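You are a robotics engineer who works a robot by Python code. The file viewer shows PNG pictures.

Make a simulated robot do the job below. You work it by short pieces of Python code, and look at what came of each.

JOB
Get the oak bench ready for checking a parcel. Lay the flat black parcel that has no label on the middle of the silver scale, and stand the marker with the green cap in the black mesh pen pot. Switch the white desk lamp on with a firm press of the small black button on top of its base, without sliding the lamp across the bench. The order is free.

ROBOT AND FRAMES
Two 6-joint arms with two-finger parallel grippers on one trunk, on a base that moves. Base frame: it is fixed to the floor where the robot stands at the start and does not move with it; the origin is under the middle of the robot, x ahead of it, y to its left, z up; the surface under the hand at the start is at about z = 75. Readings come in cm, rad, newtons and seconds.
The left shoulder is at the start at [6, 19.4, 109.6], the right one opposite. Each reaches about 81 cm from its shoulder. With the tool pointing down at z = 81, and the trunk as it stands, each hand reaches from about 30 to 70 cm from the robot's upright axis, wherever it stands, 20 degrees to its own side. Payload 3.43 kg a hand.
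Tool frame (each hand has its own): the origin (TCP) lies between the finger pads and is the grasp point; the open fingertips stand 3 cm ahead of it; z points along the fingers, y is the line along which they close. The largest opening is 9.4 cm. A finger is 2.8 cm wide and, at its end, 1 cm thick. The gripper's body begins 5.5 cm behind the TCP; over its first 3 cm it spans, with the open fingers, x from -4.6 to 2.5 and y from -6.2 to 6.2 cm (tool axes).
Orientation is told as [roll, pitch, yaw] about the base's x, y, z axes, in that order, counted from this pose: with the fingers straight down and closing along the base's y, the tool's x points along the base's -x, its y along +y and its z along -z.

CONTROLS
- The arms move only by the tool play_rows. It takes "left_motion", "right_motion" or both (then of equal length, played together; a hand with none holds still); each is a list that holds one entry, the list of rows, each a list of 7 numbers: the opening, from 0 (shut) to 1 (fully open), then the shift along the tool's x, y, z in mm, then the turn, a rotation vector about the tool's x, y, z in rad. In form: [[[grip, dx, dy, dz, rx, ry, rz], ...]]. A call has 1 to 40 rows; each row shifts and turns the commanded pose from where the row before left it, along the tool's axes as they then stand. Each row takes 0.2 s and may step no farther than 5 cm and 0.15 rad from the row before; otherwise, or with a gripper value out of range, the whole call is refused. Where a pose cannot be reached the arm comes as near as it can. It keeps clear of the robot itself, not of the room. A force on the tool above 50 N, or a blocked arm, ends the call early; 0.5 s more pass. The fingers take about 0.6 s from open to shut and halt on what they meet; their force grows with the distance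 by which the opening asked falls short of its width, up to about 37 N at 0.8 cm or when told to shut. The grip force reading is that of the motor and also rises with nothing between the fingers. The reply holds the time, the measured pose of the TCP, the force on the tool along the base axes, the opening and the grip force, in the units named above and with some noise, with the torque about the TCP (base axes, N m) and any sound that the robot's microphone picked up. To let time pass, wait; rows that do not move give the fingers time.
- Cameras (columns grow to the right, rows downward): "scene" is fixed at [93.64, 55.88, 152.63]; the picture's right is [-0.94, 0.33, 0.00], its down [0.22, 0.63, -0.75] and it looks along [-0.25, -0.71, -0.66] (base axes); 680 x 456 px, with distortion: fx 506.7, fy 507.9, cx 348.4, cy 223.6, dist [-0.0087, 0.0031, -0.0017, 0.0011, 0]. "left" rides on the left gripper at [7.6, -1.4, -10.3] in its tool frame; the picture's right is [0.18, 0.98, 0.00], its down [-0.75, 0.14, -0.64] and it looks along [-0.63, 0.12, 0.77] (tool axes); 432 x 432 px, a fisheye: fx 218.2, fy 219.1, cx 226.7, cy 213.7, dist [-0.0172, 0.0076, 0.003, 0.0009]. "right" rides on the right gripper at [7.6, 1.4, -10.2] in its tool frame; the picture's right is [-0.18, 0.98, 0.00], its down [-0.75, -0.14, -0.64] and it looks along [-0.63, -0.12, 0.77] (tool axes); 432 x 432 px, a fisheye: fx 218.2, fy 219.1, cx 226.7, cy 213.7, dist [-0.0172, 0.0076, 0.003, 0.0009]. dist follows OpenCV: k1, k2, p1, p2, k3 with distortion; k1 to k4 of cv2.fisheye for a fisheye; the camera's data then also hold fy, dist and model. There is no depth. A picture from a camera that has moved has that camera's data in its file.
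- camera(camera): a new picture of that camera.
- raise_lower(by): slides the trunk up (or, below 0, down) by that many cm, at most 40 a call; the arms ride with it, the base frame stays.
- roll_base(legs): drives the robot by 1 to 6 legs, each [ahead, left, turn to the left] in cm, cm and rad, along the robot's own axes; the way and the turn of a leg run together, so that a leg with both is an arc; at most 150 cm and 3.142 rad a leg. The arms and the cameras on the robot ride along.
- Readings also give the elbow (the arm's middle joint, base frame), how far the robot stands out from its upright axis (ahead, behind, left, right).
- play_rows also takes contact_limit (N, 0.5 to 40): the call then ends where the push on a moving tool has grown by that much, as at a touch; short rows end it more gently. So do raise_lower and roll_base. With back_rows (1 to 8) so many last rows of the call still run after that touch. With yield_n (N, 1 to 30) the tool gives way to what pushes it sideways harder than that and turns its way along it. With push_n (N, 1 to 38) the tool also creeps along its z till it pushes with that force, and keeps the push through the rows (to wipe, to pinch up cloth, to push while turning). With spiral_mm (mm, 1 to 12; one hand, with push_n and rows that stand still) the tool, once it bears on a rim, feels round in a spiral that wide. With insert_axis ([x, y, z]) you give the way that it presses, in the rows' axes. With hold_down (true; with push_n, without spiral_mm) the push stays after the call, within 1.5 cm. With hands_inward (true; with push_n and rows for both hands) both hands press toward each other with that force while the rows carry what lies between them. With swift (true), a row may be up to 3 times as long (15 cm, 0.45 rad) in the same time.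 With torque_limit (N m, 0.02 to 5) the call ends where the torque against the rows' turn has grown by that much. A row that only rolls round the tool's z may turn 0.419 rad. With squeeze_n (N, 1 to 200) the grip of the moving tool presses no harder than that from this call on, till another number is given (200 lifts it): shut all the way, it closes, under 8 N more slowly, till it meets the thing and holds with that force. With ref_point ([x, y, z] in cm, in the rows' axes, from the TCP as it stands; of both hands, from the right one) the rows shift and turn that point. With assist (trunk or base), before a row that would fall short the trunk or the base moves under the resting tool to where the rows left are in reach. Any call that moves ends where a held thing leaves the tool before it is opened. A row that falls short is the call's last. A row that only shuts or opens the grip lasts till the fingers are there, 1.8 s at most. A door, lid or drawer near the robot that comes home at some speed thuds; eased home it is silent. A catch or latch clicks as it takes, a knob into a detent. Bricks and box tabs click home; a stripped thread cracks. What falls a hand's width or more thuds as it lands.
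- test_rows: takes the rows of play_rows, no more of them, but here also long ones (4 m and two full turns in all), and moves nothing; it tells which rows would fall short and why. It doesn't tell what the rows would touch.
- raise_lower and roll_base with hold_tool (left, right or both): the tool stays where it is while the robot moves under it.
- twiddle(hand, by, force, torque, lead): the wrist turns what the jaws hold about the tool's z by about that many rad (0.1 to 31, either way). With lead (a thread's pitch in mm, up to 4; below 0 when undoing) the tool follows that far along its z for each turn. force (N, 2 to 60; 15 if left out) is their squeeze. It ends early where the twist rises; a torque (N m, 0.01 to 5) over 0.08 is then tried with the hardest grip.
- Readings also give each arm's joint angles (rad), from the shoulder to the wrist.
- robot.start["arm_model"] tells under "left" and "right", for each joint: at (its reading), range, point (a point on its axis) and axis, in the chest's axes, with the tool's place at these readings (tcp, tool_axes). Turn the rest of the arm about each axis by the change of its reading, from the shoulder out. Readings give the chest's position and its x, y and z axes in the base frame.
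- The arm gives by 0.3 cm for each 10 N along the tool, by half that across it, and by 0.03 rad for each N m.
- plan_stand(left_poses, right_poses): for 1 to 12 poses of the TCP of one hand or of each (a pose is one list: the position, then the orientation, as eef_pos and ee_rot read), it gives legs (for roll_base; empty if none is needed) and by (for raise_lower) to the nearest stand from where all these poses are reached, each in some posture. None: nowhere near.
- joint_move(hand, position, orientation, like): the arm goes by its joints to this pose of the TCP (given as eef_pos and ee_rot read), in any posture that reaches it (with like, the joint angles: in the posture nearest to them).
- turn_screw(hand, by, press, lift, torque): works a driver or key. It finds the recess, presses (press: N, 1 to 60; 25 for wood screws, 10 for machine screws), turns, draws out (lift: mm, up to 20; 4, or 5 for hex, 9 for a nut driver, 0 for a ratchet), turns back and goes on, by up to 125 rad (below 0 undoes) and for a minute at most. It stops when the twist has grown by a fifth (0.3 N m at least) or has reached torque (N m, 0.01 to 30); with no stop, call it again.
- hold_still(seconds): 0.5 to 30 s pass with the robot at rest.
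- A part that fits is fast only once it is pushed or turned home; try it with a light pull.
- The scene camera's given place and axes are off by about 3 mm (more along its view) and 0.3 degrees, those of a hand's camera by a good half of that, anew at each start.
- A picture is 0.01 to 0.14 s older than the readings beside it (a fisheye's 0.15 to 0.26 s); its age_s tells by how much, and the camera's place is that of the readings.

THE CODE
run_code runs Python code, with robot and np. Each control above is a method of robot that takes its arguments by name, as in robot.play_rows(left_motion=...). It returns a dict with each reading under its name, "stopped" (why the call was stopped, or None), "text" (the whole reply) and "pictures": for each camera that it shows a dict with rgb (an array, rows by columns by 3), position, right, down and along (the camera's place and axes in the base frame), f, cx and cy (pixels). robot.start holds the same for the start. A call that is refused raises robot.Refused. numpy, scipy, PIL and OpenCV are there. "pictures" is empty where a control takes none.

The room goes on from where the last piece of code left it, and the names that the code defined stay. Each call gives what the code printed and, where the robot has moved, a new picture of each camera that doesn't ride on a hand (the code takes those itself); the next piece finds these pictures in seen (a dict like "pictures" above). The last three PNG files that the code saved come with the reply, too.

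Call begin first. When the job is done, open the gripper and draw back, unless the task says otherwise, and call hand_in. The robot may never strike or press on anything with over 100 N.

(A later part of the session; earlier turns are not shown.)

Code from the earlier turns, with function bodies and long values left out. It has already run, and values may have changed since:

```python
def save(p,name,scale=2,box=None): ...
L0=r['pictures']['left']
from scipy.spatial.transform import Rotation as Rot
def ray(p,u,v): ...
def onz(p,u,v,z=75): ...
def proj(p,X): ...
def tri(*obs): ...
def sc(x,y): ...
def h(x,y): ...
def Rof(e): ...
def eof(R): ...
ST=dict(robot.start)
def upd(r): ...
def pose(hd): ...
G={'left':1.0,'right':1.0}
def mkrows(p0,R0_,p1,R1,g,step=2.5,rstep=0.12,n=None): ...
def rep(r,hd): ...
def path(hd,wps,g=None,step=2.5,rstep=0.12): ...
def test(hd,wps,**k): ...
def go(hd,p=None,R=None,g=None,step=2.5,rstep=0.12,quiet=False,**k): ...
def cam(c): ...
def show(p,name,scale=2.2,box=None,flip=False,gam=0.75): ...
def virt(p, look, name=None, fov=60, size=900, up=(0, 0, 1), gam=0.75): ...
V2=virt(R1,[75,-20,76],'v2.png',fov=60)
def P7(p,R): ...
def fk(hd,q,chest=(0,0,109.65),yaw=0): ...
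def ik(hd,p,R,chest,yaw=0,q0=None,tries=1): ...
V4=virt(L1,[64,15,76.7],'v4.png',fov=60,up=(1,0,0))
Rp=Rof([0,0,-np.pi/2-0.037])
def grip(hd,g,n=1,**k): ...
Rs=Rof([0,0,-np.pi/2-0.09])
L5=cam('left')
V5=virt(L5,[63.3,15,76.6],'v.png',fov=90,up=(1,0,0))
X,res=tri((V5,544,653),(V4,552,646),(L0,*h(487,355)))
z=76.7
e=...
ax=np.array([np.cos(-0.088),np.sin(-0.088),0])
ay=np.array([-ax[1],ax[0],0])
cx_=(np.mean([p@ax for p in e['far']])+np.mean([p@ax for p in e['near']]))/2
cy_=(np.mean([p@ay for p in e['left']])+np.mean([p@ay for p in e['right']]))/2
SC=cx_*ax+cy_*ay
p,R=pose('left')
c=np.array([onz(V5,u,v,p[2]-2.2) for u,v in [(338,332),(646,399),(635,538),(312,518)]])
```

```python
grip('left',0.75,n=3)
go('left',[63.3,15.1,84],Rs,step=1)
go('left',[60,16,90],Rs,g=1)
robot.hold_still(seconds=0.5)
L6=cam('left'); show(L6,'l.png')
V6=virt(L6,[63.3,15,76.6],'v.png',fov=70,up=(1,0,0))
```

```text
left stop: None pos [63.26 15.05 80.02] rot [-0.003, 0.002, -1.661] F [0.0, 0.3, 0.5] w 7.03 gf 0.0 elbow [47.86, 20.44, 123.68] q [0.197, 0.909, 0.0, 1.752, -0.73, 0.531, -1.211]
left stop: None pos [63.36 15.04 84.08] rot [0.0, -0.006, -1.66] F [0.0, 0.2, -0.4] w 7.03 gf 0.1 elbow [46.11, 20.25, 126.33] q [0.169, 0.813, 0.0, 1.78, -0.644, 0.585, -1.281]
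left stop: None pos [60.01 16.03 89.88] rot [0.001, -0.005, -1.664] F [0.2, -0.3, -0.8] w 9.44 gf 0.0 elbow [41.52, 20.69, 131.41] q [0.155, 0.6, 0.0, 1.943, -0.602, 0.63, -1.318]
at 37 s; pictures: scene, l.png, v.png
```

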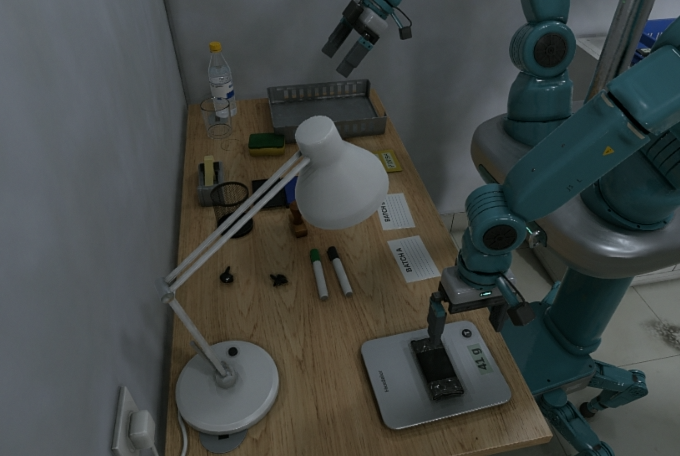

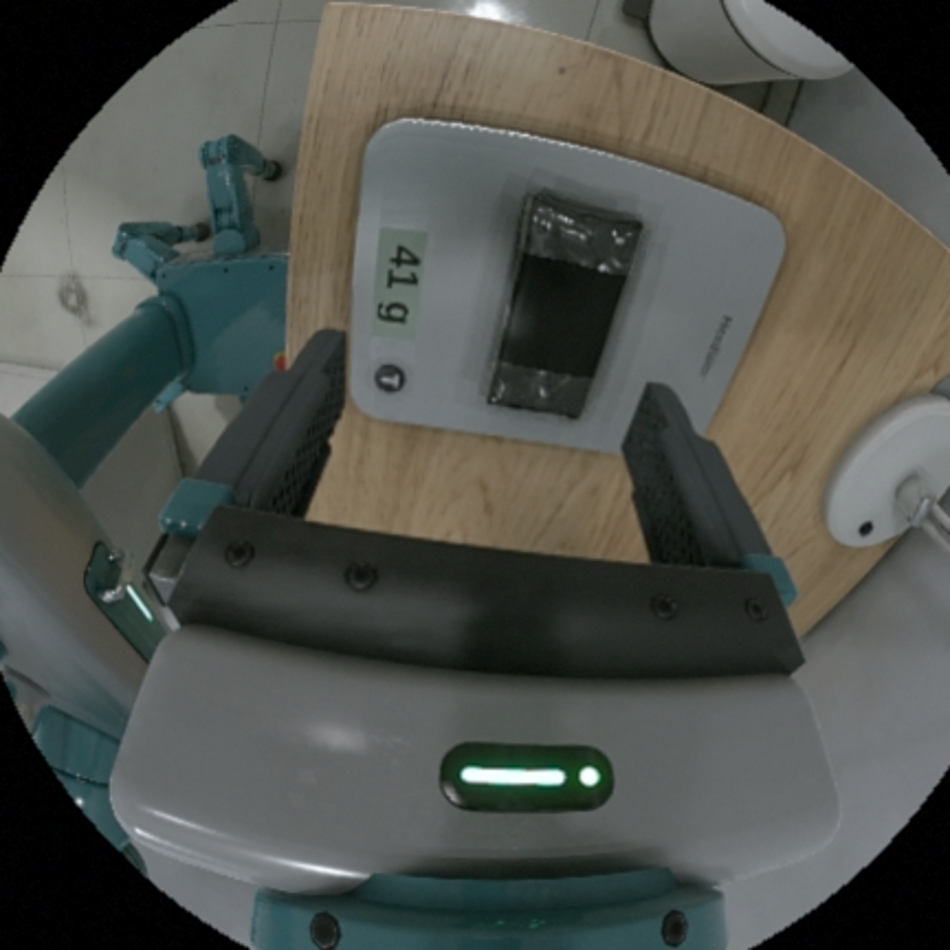

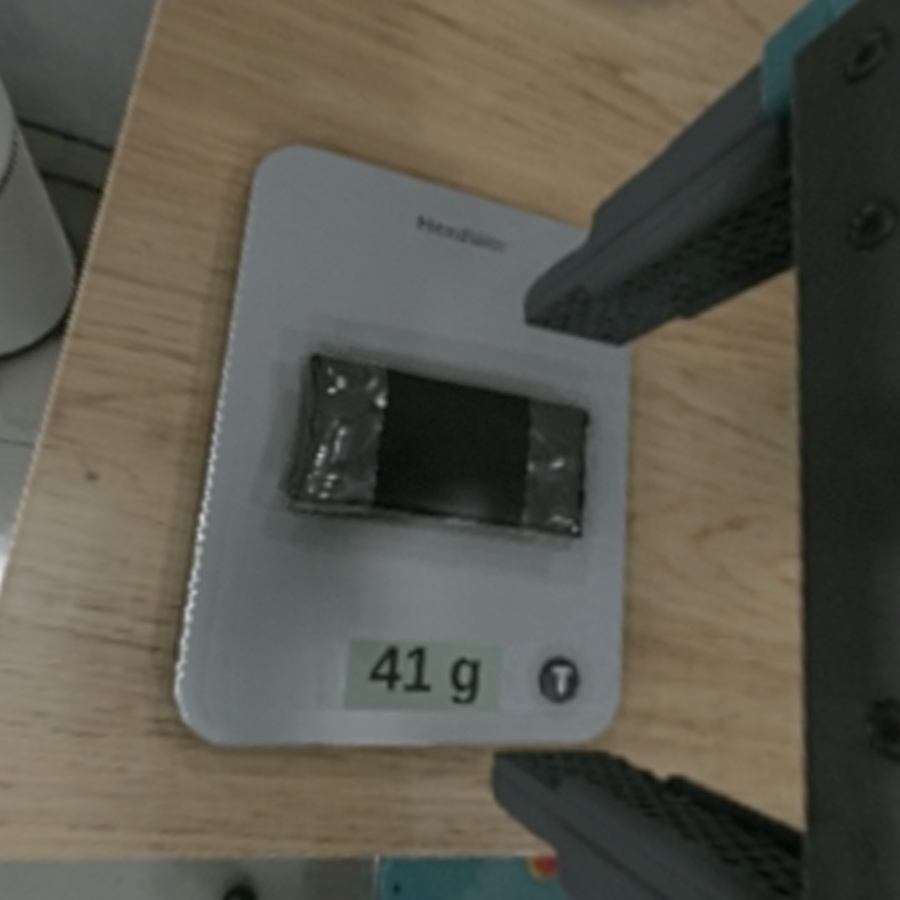

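```python
go('left',[48,24,100],Rs)
CH=np.array(ST['chest position']); print(CH)
Z=np.array([0,0,1.])
def Rpick(u,al):
    z=np.sin(al)*u-np.cos(al)*Z; x=np.cos(al)*u+np.sin(al)*Z; return np.c_[x,np.cross(z,x),z]
def Rpot(hd,al):
    f=np.array([np.cos(hd),np.sin(hd),0]); z=np.cos(al)*f-np.sin(al)*Z; x=-np.cos(al)*Z-np.sin(al)*f; return np.c_[x,np.cross(z,x),z]
u=np.array([1.48,12.9,0]);u/=np.linalg.norm(u)
def simpath(hd,wps,q0,ch,yaw=0,verbose=True):
    q=np.array(q0,float);p,R,_=fk(hd,q,ch,yaw);out=[]
    for p1,R1 in wps:
        p1=np.array(p1,float);rv=Rot.from_matrix(R.T@R1).as_rotvec()
        n=max(1,int(np.ceil(np.linalg.norm(p1-p)/2.5)),int(np.ceil(np.linalg.norm(rv)/0.12)));mx=0;me=0;m5=9
        for i in range(1,n+1):
            qn,e=ik(hd,p+(p1-p)*i/n,R@Rot.from_rotvec(rv*i/n).as_matrix(),ch,yaw,q0=q)
            mx=max(mx,np.abs(qn-q).max());me=max(me,e);q=qn;m5=min(m5,abs(q[5]));out.append(q)
        p,R=p1,R1
        if verbose: print(p1,'q',q,'maxstep %.2f err %.2f minq5 %.2f'%(mx,me,m5),'elbow',fk(hd,q,ch,yaw)[2][3],'wrist',fk(hd,q,ch,yaw)[2][5])
    return out
al=np.radians(28)
for hd_ in (0.2,0.6,0.9):
    print(hd_)
    simpath('right',[([62,-35,100],Rof([0,0,0])),([72,-22,90],Rpick(u,al)),([74.6,-19,78.4],Rpick(u,al)),([73,-23,92],Rpick(u,al)),([80,-32,99],Rpot(hd_,al)),([87,-35.5,99],Rpot(hd_,al)),([87,-35.5,88],Rpot(hd_,al))],ST['right_joint angles'],CH)
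```

```text
left stop: None pos [ 47.84  23.81 100.04] rot [0.005, 0.002, -1.661] F [-0.2, 0.0, -1.1] w 9.44 gf 0.1 elbow [26.19, 21.88, 138.46] q [0.351, 0.068, 0.0, 2.239, -0.485, 0.764, -1.67]
[ 14.72 -10.1  109.69]
0.2
[ 62. -35. 100.] q [ 0.03  0.46  0.    1.79 -0.44  0.93  0.24] maxstep 0.27 err 0.00 minq5 0.31 elbow [ 37.95 -39.36 134.88] wrist [ 62.01 -35.   120.5 ]
[ 72. -22.  90.] q [0.05 0.93 0.   1.41 0.2  0.76 1.48] maxstep 0.09 err 0.00 minq5 0.76 elbow [ 48.31 -36.38 124.54] wrist [ 70.91 -31.56 108.1 ]
[ 74.6 -19.   78.4] q [0.07 1.28 0.   1.13 0.22 0.7  1.44] maxstep 0.08 err 0.00 minq5 0.70 elbow [ 52.17 -33.57 114.5 ] wrist [ 73.51 -28.56  96.5 ]
[ 73. -23.  92.] q [0.05 0.91 0.   1.35 0.19 0.84 1.5 ] maxstep 0.07 err 0.00 minq5 0.71 elbow [ 48.05 -36.61 124.89] wrist [ 71.91 -32.56 110.1 ]
[ 80. -32.  99.] q [ 0.05  0.68  0.    1.81 -2.86  0.36  2.45] maxstep 0.39 err 3.23 minq5 0.21 elbow [ 43.56 -38.37 130.39] wrist [ 63.31 -32.38 110.92]
[ 87.  -35.5  99. ] q [ 0.12  0.84  0.    1.42 -2.86  0.11  2.4 ] maxstep 0.11 err 3.23 minq5 0.11 elbow [ 46.66 -38.82 126.1 ] wrist [ 70.48 -36.32 110.9 ]
[ 87.  -35.5  88. ] q [ 0.16  1.08  0.    1.32 -2.86  0.24  2.39] maxstep 0.05 err 4.55 minq5 0.14 elbow [ 50.09 -38.07 119.32] wrist [ 71.36 -34.97 100.81]
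0.6
[ 62. -35. 100.] q [ 0.03  0.46  0.    1.79 -0.44  0.93  0.24] maxstep 0.27 err 0.00 minq5 0.31 elbow [ 37.95 -39.36 134.88] wrist [ 62.01 -35.   120.5 ]
[ 72. -22.  90.] q [0.05 0.93 0.   1.41 0.2  0.76 1.48] maxstep 0.09 err 0.00 minq5 0.76 elbow [ 48.31 -36.38 124.54] wrist [ 70.91 -31.56 108.1 ]
[ 74.6 -19.   78.4] q [0.07 1.28 0.   1.13 0.22 0.7  1.44] maxstep 0.08 err 0.00 minq5 0.70 elbow [ 52.17 -33.57 114.5 ] wrist [ 73.51 -28.56  96.5 ]
[ 73. -23.  92.] q [0.05 0.91 0.   1.35 0.19 0.84 1.5 ] maxstep 0.07 err 0.00 minq5 0.71 elbow [ 48.05 -36.61 124.89] wrist [ 71.91 -32.56 110.1 ]
[ 80. -32.  99.] q [ 0.27  0.74  0.    1.64  1.62  0.51 -2.45] maxstep 0.69 err 0.00 minq5 0.10 elbow [ 43.86 -42.84 127.45] wrist [ 65.06 -42.23 108.62]
[ 87.  -35.5  99. ] q [ 0.29  0.94  0.    1.18  1.18  0.58 -1.95] maxstep 0.13 err 0.00 minq5 0.52 elbow [ 47.27 -42.61 122.04] wrist [ 72.06 -45.73 108.62]
[ 87.  -35.5  88. ] q [ 0.36  1.17  0.    1.08  1.36  0.59 -2.21] maxstep 0.07 err 0.00 minq5 0.58 elbow [ 49.49 -42.84 114.55] wrist [ 72.06 -45.73  97.62]
0.9
[ 62. -35. 100.] q [ 0.03  0.46  0.    1.79 -0.44  0.93  0.24] maxstep 0.27 err 0.00 minq5 0.31 elbow [ 37.95 -39.36 134.88] wrist [ 62.01 -35.   120.5 ]
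[ 72. -22.  90.] q [0.05 0.93 0.   1.41 0.2  0.76 1.48] maxstep 0.09 err 0.00 minq5 0.76 elbow [ 48.31 -36.38 124.54] wrist [ 70.91 -31.56 108.1 ]
[ 74.6 -19.   78.4] q [0.07 1.28 0.   1.13 0.22 0.7  1.44] maxstep 0.08 err 0.00 minq5 0.70 elbow [ 52.17 -33.57 114.5 ] wrist [ 73.51 -28.56  96.5 ]
[ 73. -23.  92.] q [0.05 0.91 0.   1.35 0.19 0.84 1.5 ] maxstep 0.07 err 0.00 minq5 0.71 elbow [ 48.05 -36.61 124.89] wrist [ 71.91 -32.56 110.1 ]
[ 80. -32.  99.] q [ 0.32  0.84  0.    1.38  1.1   0.8  -2.11] maxstep 0.27 err 0.00 minq5 0.32 elbow [ 45.39 -43.69 124.51] wrist [ 68.75 -46.18 108.62]
[ 87.  -35.5  99. ] q [ 0.34  1.13  0.    0.73  0.86  1.01 -1.74] maxstep 0.22 err 0.00 minq5 0.83 elbow [ 49.33 -42.53 116.07] wrist [ 75.75 -49.68 108.62]
[ 87.  -35.5  88. ] q [ 0.4   1.4   0.    0.52  0.9   1.01 -1.84] maxstep 0.08 err 0.00 minq5 0.99 elbow [ 50.25 -41.79 107.2 ] wrist [ 75.75 -49.68  97.62]
at 39 s; pictures: scene
```

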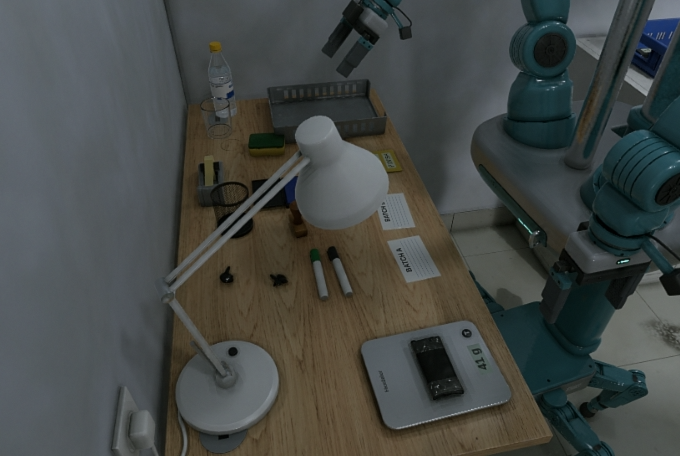

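```python
simpath('right',[([73,-23,92],Rpick(u,al)),([70,-32,100],Rof([0,0,-0.6])),([70,-34,100],Rof([0,0,0.6])),([80,-38,100],Rpot(0.6,al)),([87,-35.5,99],Rpot(0.6,al)),([87,-35.5,88],Rpot(0.6,al))],[0.05,0.91,0,1.35,0.19,0.84,1.5],CH)
Rk=Rpick(u,al)
test('right',[([62,-37,102],Rof([0,0,0])),([72,-24,92],Rk),([74.6,-19,78.4],Rk)])
go('right',[62,-37,102],Rof([0,0,0]))
go('right',[72,-25,93],Rk)
robot.hold_still(seconds=0.5)
R2=cam('right'); show(R2,'r2.png')
go('right',[74.3,-21,85],Rk,g=0.42)
robot.hold_still(seconds=0.5)
R3=cam('right'); show(R3,'r3.png')
V7=virt(R3,[75,-14,76],'v.png',fov=70,up=(1,0,0))
```

```text
[ 73. -23.  92.] q [0.05 0.91 0.   1.35 0.19 0.84 1.5 ] maxstep 0.00 err 0.00 minq5 0.84 elbow [ 48.05 -36.61 124.89] wrist [ 71.91 -32.56 110.1 ]
[ 70. -32. 100.] q [-0.03  0.7   0.    1.4  -0.4   1.09  0.82] maxstep 0.07 err 0.00 minq5 0.89 elbow [ 43.92 -36.5  130.7 ] wrist [ 70.01 -32.   120.5 ]
[ 70. -34. 100.] q [ 0.01  0.69  0.    1.39 -0.4   1.09 -0.42] maxstep 0.12 err 0.00 minq5 1.09 elbow [ 43.72 -37.4  130.6 ] wrist [ 70.01 -34.   120.5 ]
[ 80. -38. 100.] q [ 0.38  0.72  0.    1.54  1.37  0.6  -2.24] maxstep 0.30 err 0.00 minq5 0.46 elbow [ 42.8  -45.14 126.93] wrist [ 65.06 -48.23 109.62]
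[ 87.  -35.5  99. ] q [ 0.29  0.94  0.    1.18  1.18  0.58 -1.95] maxstep 0.13 err 0.00 minq5 0.58 elbow [ 47.27 -42.61 122.04] wrist [ 72.06 -45.73 108.62]
[ 87.  -35.5  88. ] q [ 0.36  1.17  0.    1.08  1.36  0.59 -2.21] maxstep 0.07 err 0.00 minq5 0.58 elbow [ 49.49 -42.84 114.55] wrist [ 72.06 -45.73  97.62]
every row is in reach
right stop: None pos [ 62.06 -36.9  102.06] rot [-0.001, 0.001, 0.002] F [0.0, -0.1, 0.5] w 9.39 gf 0.0 elbow [36.86, -39.87, 135.4] q [0.059, 0.422, 0.0, 1.747, -0.422, 0.993, 0.175]
right stop: None pos [ 71.92 -25.11  93.15] rot [-0.004, 0.493, -1.69] F [0.2, 0.1, 0.1] w 9.39 gf 0.0 elbow [46.97, -37.97, 126.21] q [0.087, 0.853, 0.0, 1.401, 0.192, 0.857, 1.468]
right stop: None pos [ 74.31 -20.94  84.84] rot [0.003, 0.492, -1.682] F [-0.5, 0.1, 0.0] w 3.94 gf 0.0 elbow [50.89, -34.94, 119.58] q [0.063, 1.107, 0.0, 1.237, 0.206, 0.761, 1.463]
at 46 s; pictures: scene, r2.png, r3.png, v.png
```

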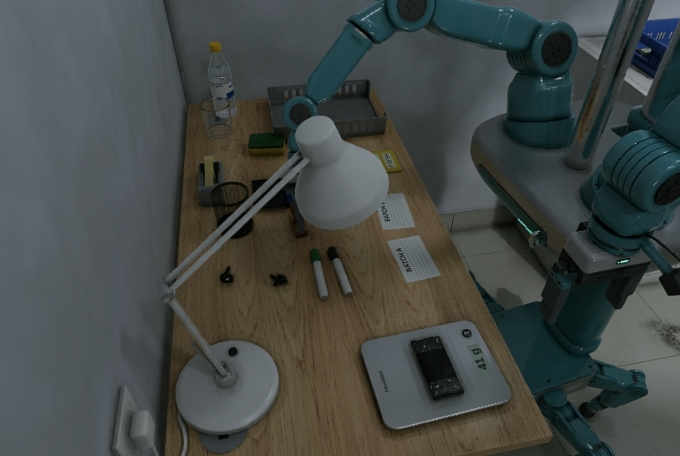

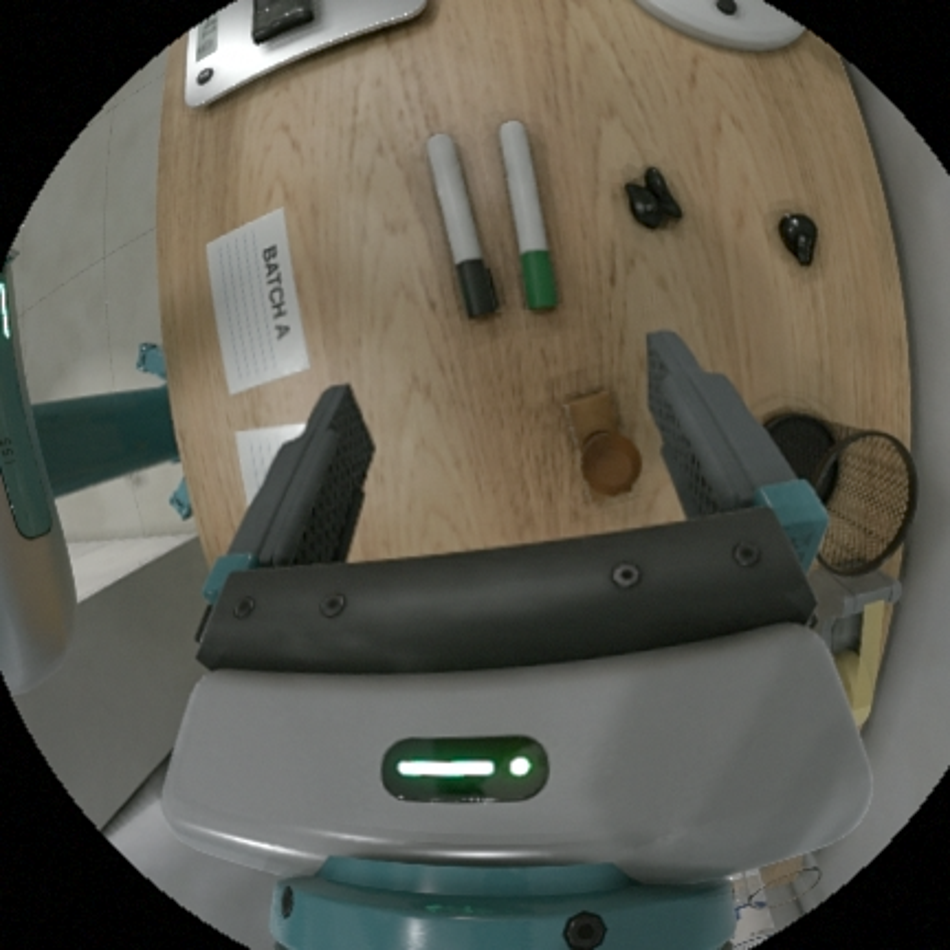

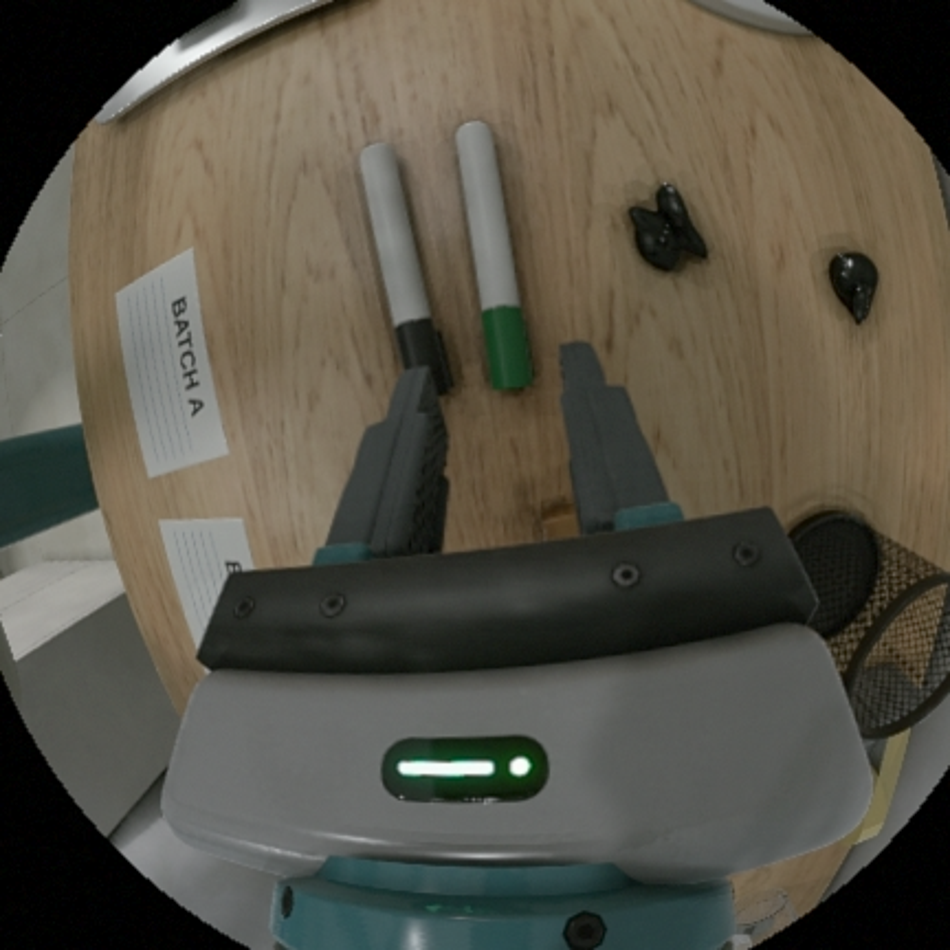

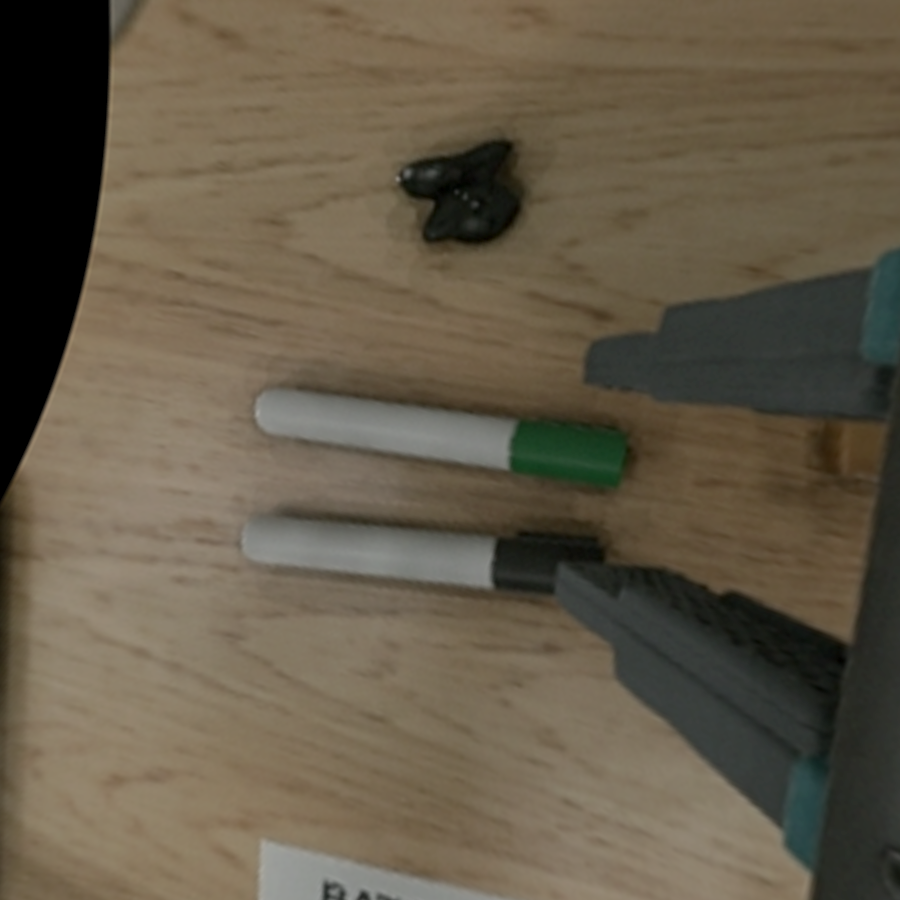

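```python
zc=75.9
ce=onz(V7,625,458,zc);cb=onz(V7,513,446,zc);te=onz(V7,262,411,zc)
print('cap end',ce,'cap base',cb,'tail',te,'len',np.linalg.norm(te-ce))
print('cap edges',onz(V7,570,424,zc),onz(V7,566,480,zc),'body',onz(V7,400,404,zc),onz(V7,397,453,zc))
print('black cap edge',onz(V7,560,533,zc),onz(V7,600,538,zc))
print('R2 view',onz(R2,*h(542,308),zc),onz(R2,*h(512,126),zc))
print('stamp knob',tri((R2,*h(611,465)),(V2,591,392)))
print('pot rim',tri((R2,*h(868,503)),(V2,670,250)))
p,R=pose('right')
for s in (-1,1): print(proj(R3,p+R@np.array([1.4,s*ST['right_grip_width']/2,3]))*2.2+0.6)
V8=virt(R2,[89,-34,82],'v8.png',fov=50,up=(1,0,0))
show(R3,'z.png',6,(170,120,310,240))
```

```text
cap end [ 74.8  -19.83  75.9 ] cap base [ 75.16 -16.17  75.9 ] tail [76.36 -6.77 75.9 ] len 13.161388195985873
cap edges [ 75.9  -18.06  75.9 ] [ 74.04 -17.95  75.9 ] body [ 76.6  -12.16  75.9 ] [ 74.87 -12.04  75.9 ]
black cap edge [ 72.26 -17.77  75.9 ] [ 72.15 -19.07  75.9 ]
R2 view [ 74.67 -19.78  75.9 ] [76.47 -6.98 75.9 ]
stamp knob (array([ 75.81, -28.97,  81.29]), [0.12, 0.12])
pot rim (array([ 89.28, -34.08,  84.56]), [0.0, 0.0])
[421.41 362.79]
[547.3  340.73]
at 46 s; pictures: v8.png, z.png
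```

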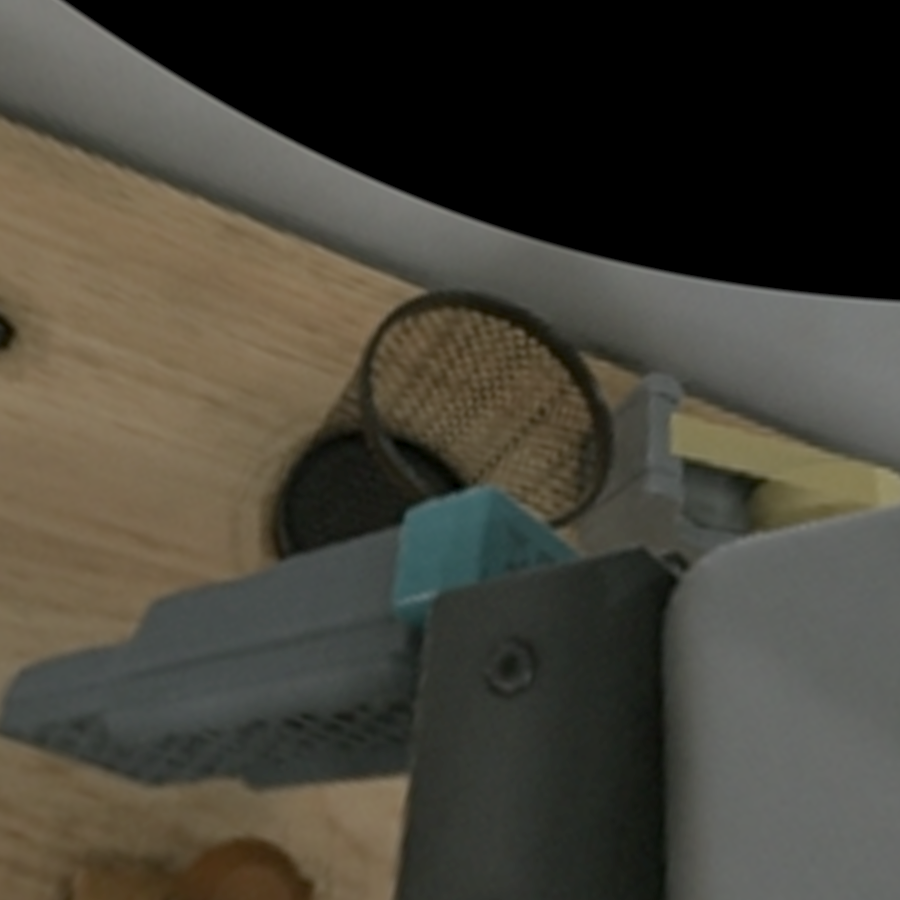

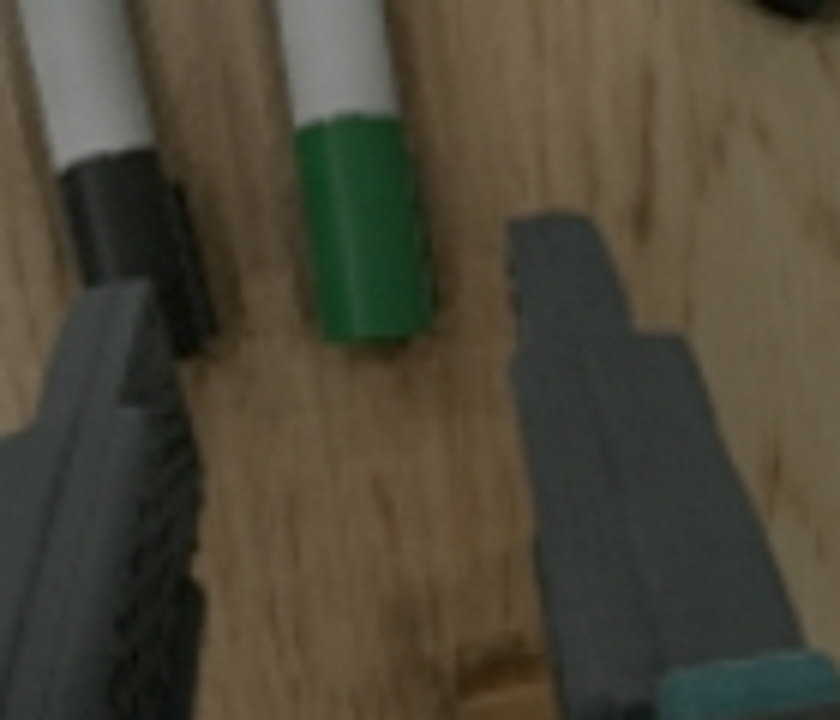

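```python
u=np.array([1.55,13.05,0]);u/=np.linalg.norm(u);Rk=Rpick(u,al)
PK=np.array([74.5,-19.8,78.45])+1.35*u;print(PK)
go('right',PK+[0,0,3.5],Rk,g=0.30,step=1)
go('right',PK+[0,0,1.9],Rk,step=0.5,contact_limit=3)
robot.hold_still(seconds=0.5)
R4=cam('right'); show(R4,'r.png'); show(R4,'z.png',6,(170,120,310,240))
```

```text
[ 74.66 -18.46  78.45]
right stop: None pos [ 74.81 -18.56  81.88] rot [0.004, 0.483, -1.682] F [0.3, 0.8, -0.4] w 2.83 gf 0.0 elbow [51.64, -33.22, 117.12] q [0.035, 1.194, 0.0, 1.187, 0.201, 0.719, 1.491]
right stop: None pos [ 74.48 -18.29  80.35] rot [-0.007, 0.486, -1.7] F [-1.0, -0.3, 1.0] w 2.83 gf 0.2 elbow [51.5, -33.18, 116.13] q [0.04, 1.23, 0.0, 1.171, 0.209, 0.705, 1.487]
at 49 s; pictures: scene, r.png, z.png
```

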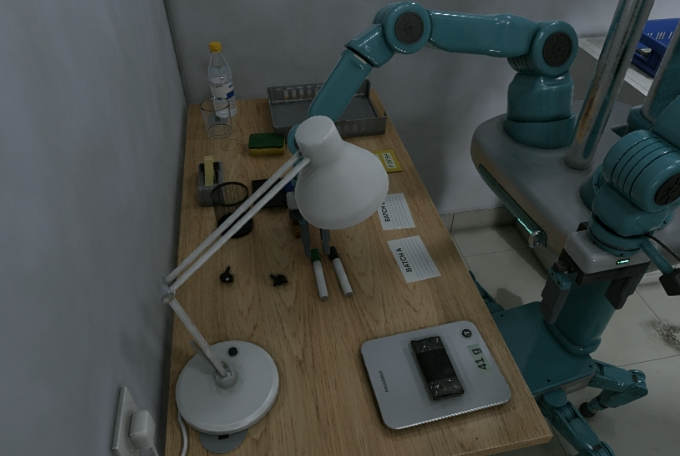

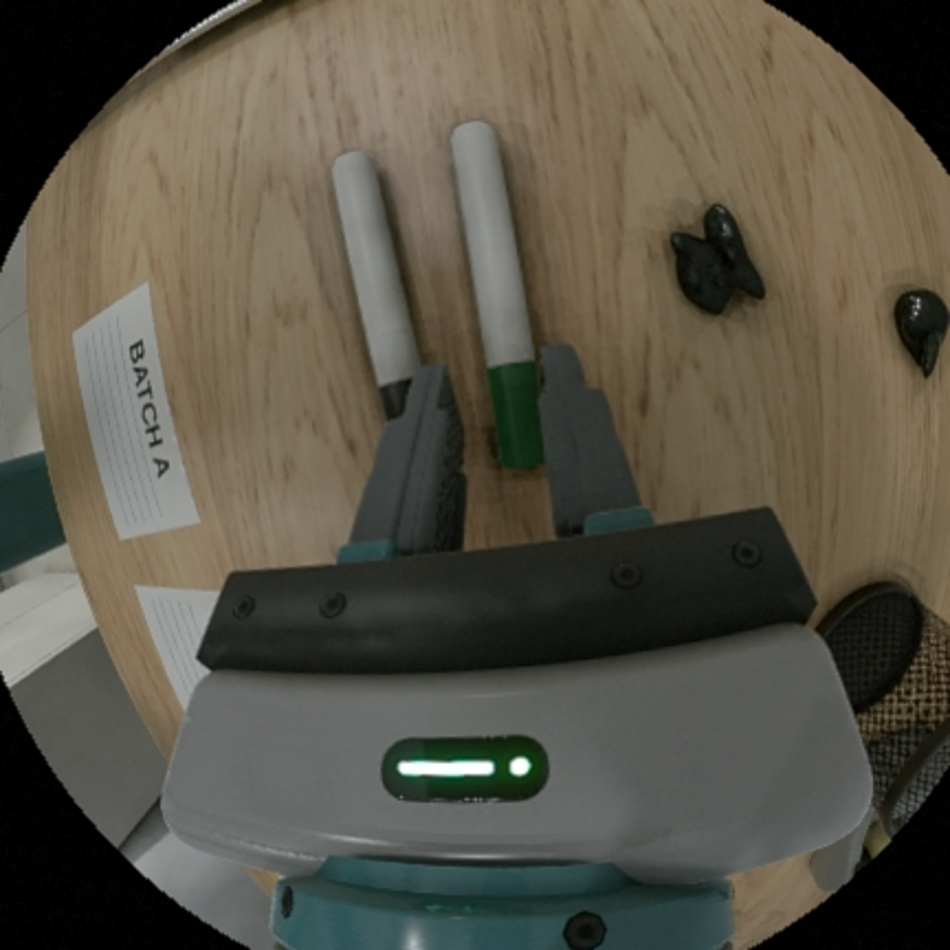

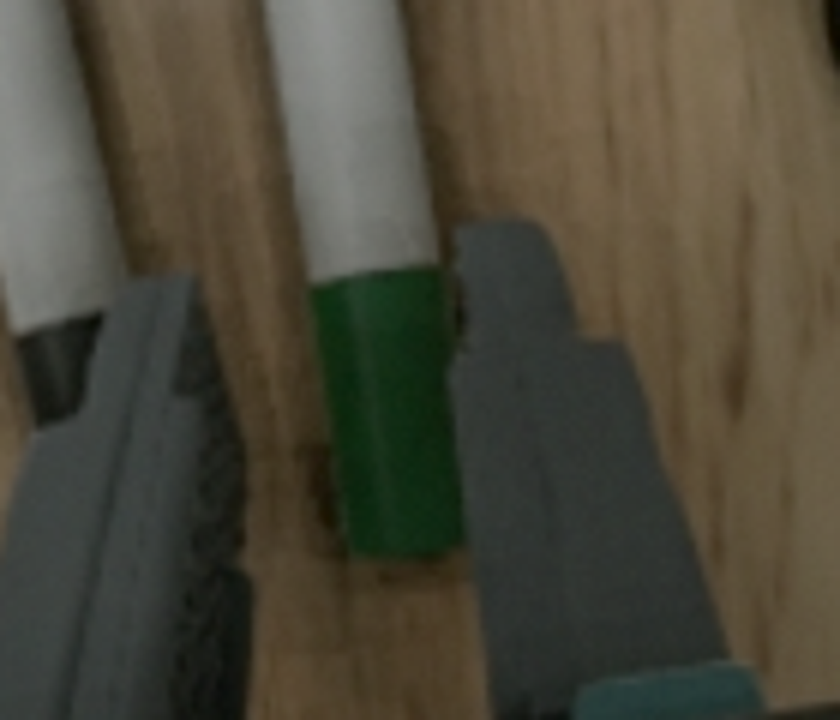

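```python
def rel(hd,d,n=1,rv=(0,0,0),still=0,**k):
    p,R=pose(hd); dl=R.T@np.array(d,float)*10/n
    rows=[[G[hd],*map(float,dl),*[float(a)/n for a in rv]]]*n+[[G[hd],0,0,0,0,0,0]]*still
    r=upd(robot.play_rows(**{hd+'_motion':[rows]},**k)); rep(r,hd); return r
rel('right',[0.4,-0.1,-0.4],n=2,still=3)
R4=cam('right'); show(R4,'r.png'); show(R4,'z.png',6,(170,120,310,240))
```

```text
right stop: None pos [ 74.82 -18.38  80.04] rot [-0.003, 0.483, -1.697] F [0.1, 0.0, -0.1] w 2.83 gf 0.1 elbow [51.92, -33.4, 114.89] q [0.045, 1.248, 0.0, 1.14, 0.206, 0.719, 1.487]
at 51 s; pictures: scene, r.png, z.png
```

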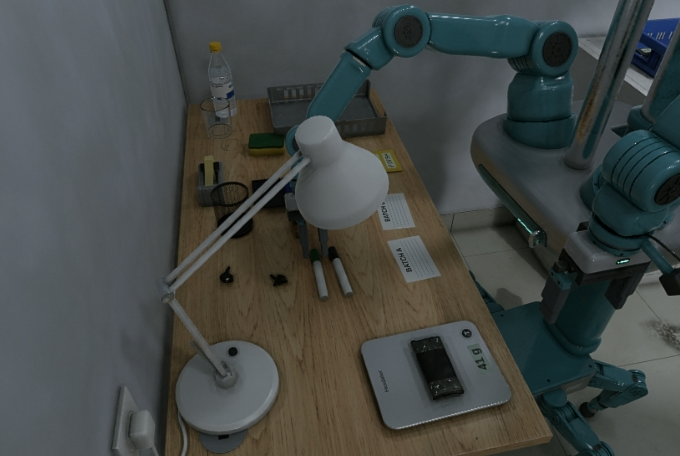

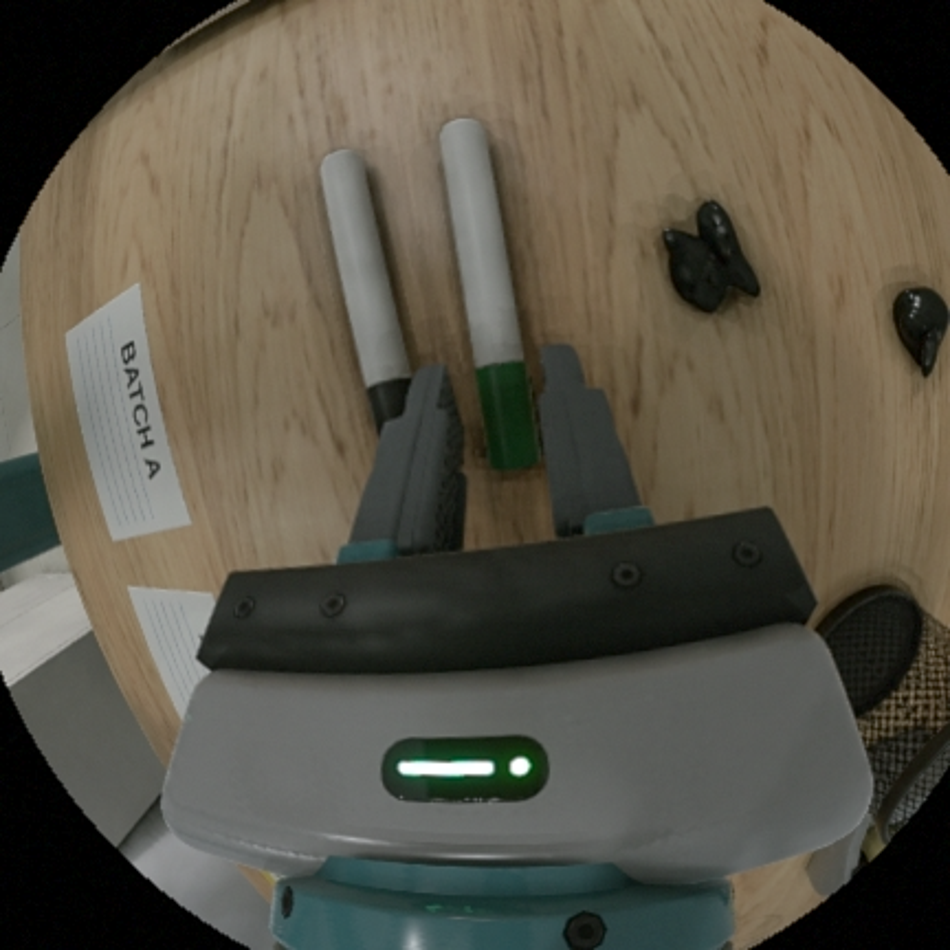

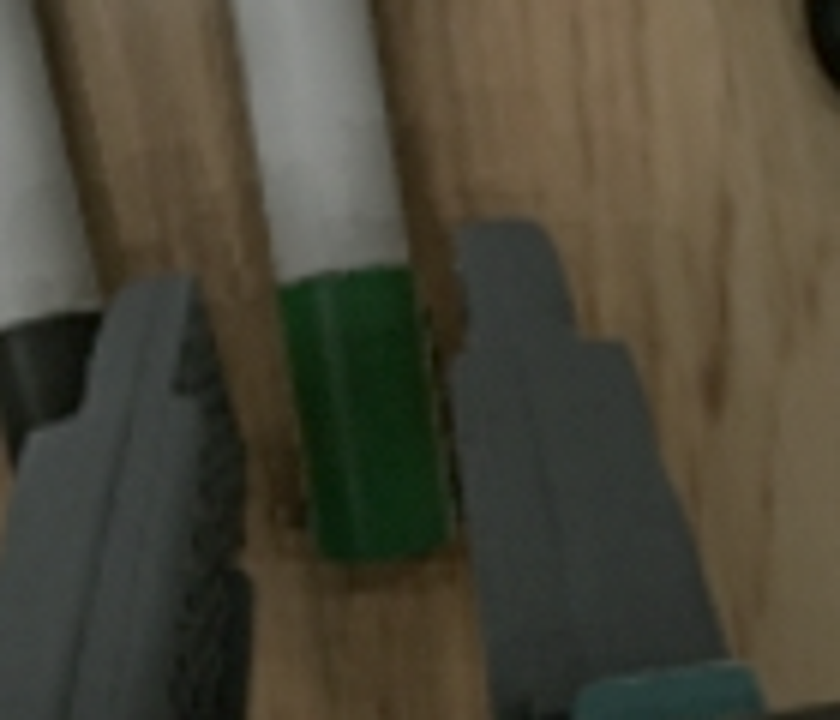

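```python
r=rel('right',[0,0,-1.9],n=16,contact_limit=2.5)
R4=cam('right'); show(R4,'r.png')
```

```text
right stop: stopped in row 16 (right hand): the force on the tool changed by as much as was asked; the commanded pose now lies on the row's line, as far along as the tool got pos [ 74.89 -18.54  78.24] rot [-0.003, 0.483, -1.697] F [0.7, 0.7, -0.3] w 2.83 gf 0.0 elbow [52.21, -33.15, 114.05] q [0.058, 1.292, 0.0, 1.107, 0.209, 0.71, 1.471]
at 54 s; pictures: scene, r.png
```

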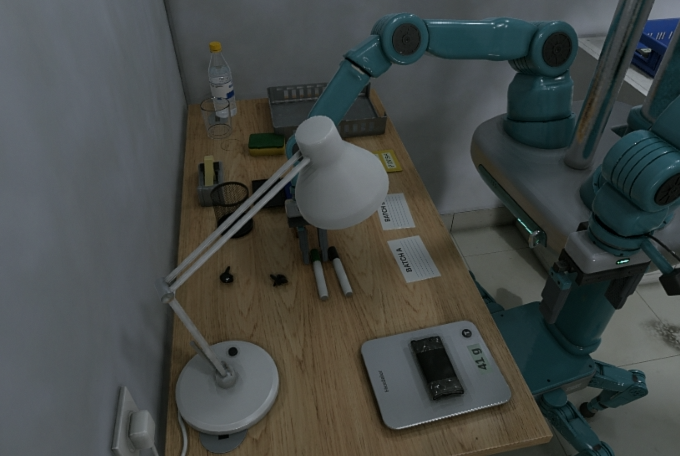

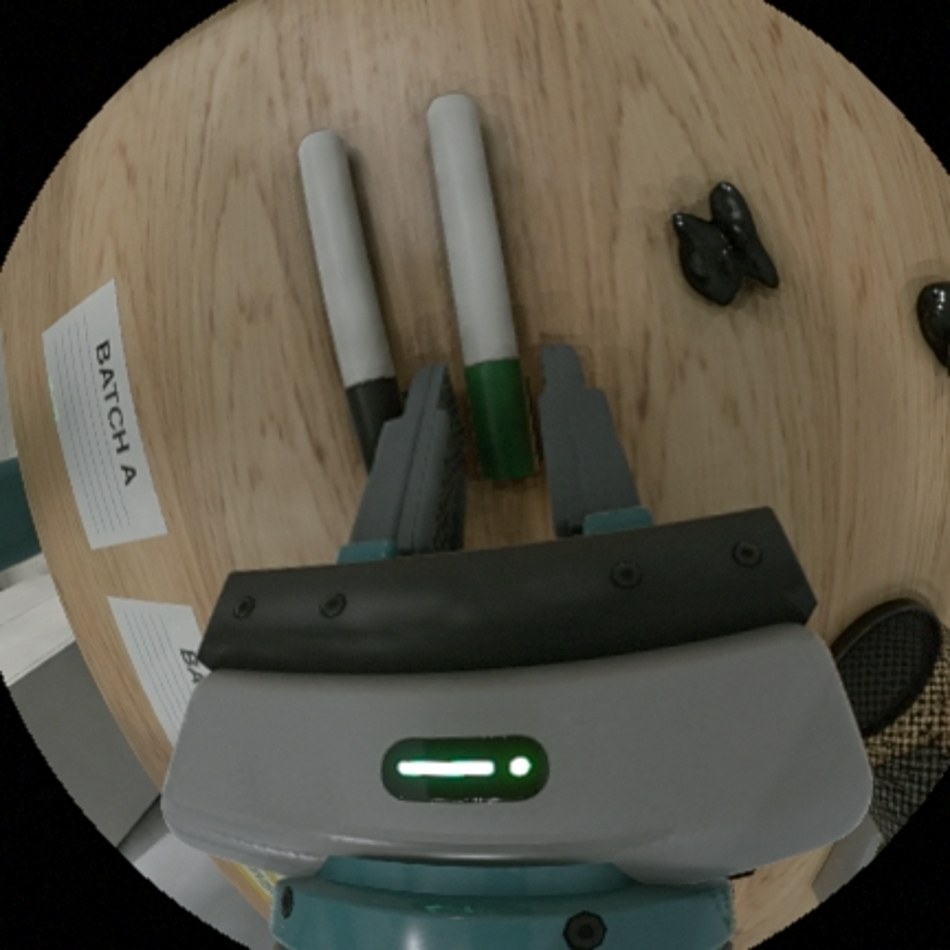

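```python
rel('right',[0,0,0.12],n=1)
grip('right',0,n=5,squeeze_n=22)
PG,RG=pose('right')
Ra=cam('right'); show(Ra,'a.png')
rel('right',[0,0,4],n=6,still=2)
R5=cam('right'); show(R5,'r.png')
```

```text
right stop: None pos [ 74.88 -18.44  78.38] rot [-0.003, 0.483, -1.697] F [-0.7, -0.2, 0.4] w 2.83 gf 0.1 elbow [52.09, -33.05, 114.3] q [0.056, 1.288, 0.0, 1.108, 0.208, 0.71, 1.471]
right stop: None pos [ 74.86 -18.42  78.38] rot [-0.003, 0.483, -1.697] F [0.3, 0.2, -0.4] w 1.89 gf 20.9 elbow [52.09, -33.05, 114.3] q [0.056, 1.288, 0.0, 1.11, 0.208, 0.71, 1.473]
right stop: None pos [ 74.9  -18.61  82.53] rot [-0.008, 0.485, -1.696] F [1.0, -0.1, 0.3] w 1.89 gf 20.9 elbow [51.43, -33.33, 117.45] q [0.031, 1.19, 0.0, 1.173, 0.199, 0.74, 1.508]
at 58 s; pictures: scene, a.png, r.png
```

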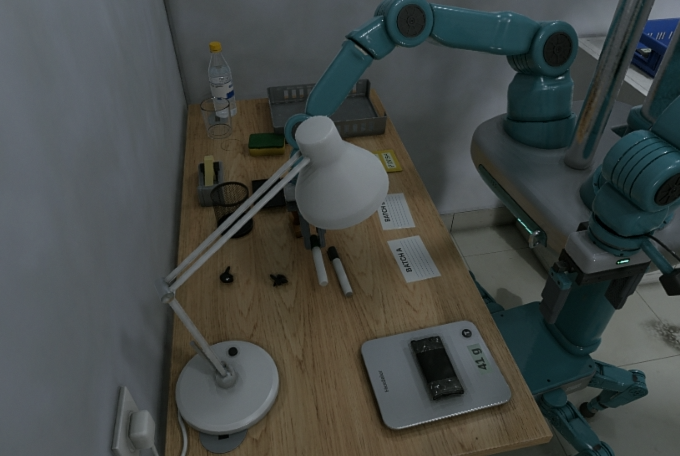

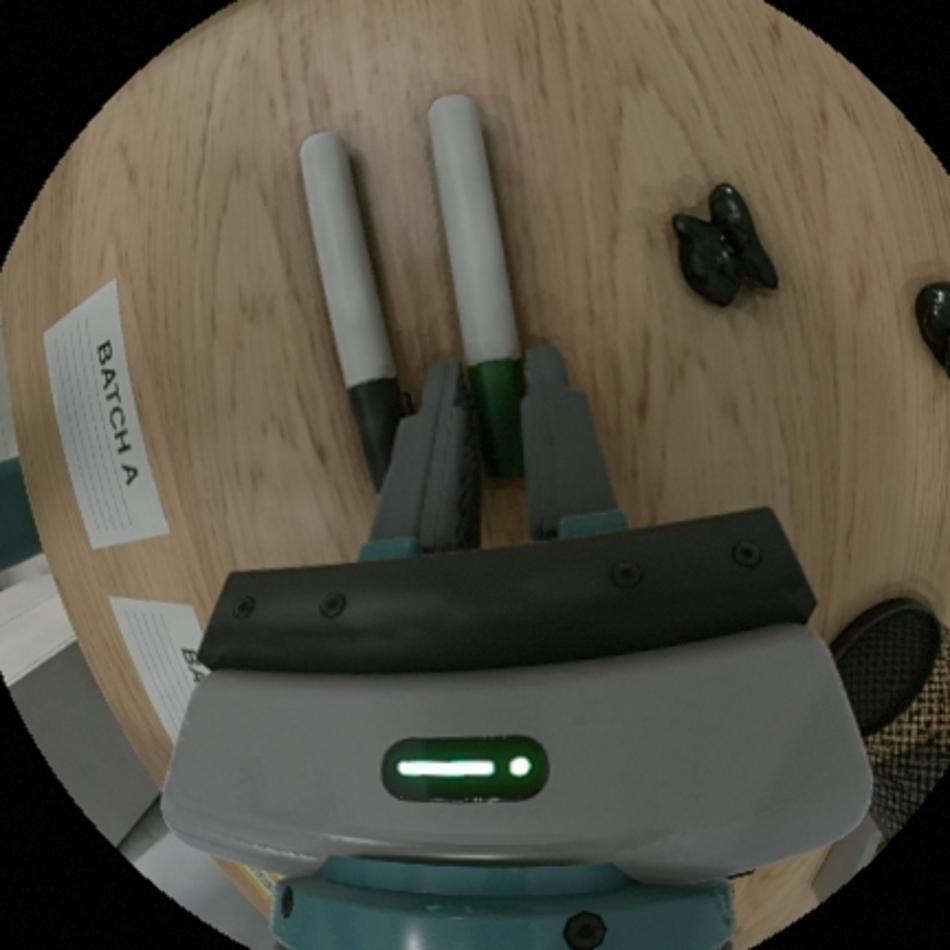

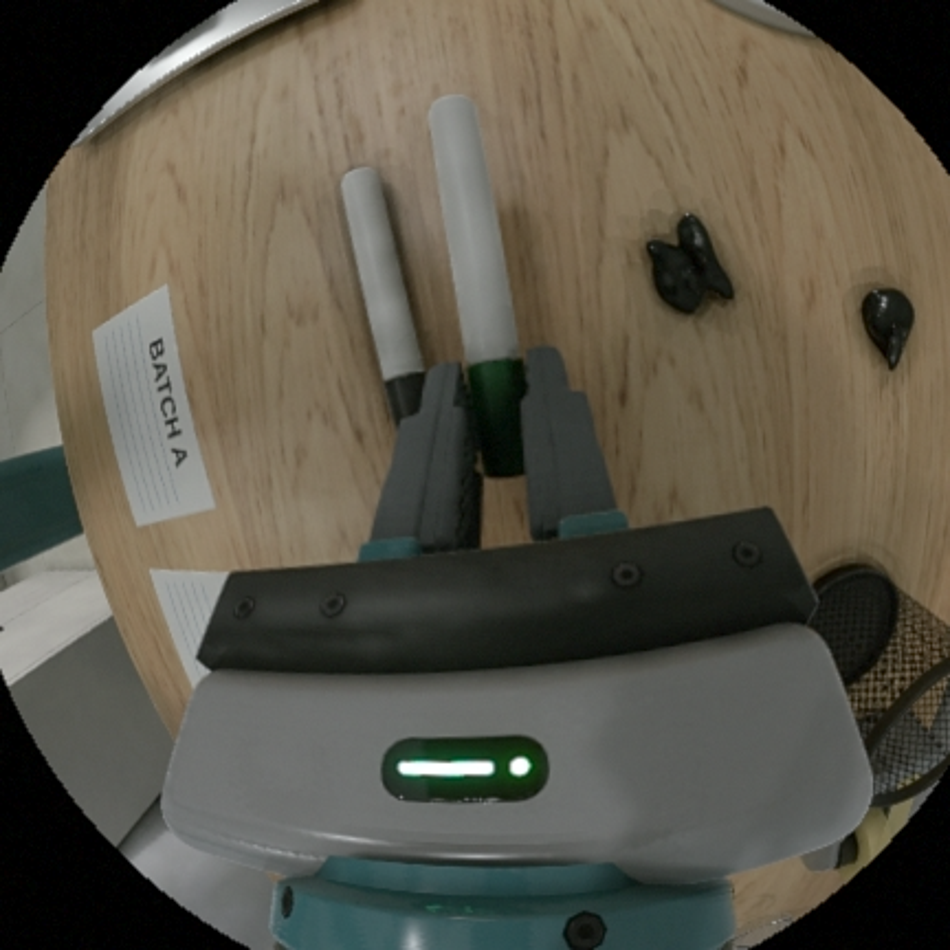

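```python
tail_t=RG.T@(np.array([76.25,-6.7,75.88])-PG); cap_t=RG.T@(np.array([74.7,-19.8,75.95])-PG); print(tail_t,cap_t)
tail_t[1]=0;cap_t[1]=0
Rq=Rpot(0.6,al)
wps=[([73,-24,94],Rk),([68,-33,101],Rof([0,0,-0.6])),([68,-35,101],Rof([0,0,0.6])),([80,-39,102],Rq)]
test('right',wps+[([87,-35.5,101],Rq),([87,-35.5,87],Rq)])
for p,R in wps:
    r=go('right',p,R,step=2,rstep=0.09)
    if r['stopped']: break
robot.hold_still(seconds=0.5)
R6=cam('right'); show(R6,'r.png')
```

```text
[ 9.29 -0.07  7.7 ] [-2.36  0.02  1.51]
every row is in reach
right stop: None pos [ 72.96 -23.9   93.82] rot [0.005, 0.495, -1.686] F [-0.3, 0.5, -0.6] w 1.89 gf 20.8 elbow [47.22, -36.96, 125.77] q [0.059, 0.873, 0.0, 1.349, 0.187, 0.881, 1.499]
right stop: None pos [ 67.95 -33.01 101.03] rot [-0.004, 0.001, -0.605] F [0.3, 0.5, -0.1] w 1.89 gf 20.4 elbow [41.97, -37.19, 132.26] q [-0.017, 0.623, 0.0, 1.485, -0.403, 1.079, 0.822]
right stop: None pos [ 67.96 -35.09 101.1 ] rot [0.001, -0.002, 0.597] F [0.0, 0.2, -0.2] w 1.89 gf 20.3 elbow [41.69, -38.03, 132.02] q [0.023, 0.611, 0.0, 1.48, -0.4, 1.075, -0.426]
right stop: None pos [ 80.02 -38.92 101.94] rot [-0.008, -1.081, 0.612] F [-1.1, 0.3, -0.3] w 1.88 gf 21.0 elbow [42.08, -45.35, 127.64] q [0.38, 0.695, 0.0, 1.504, 1.279, 0.621, -2.136]
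at 70 s; pictures: scene, r.png
```

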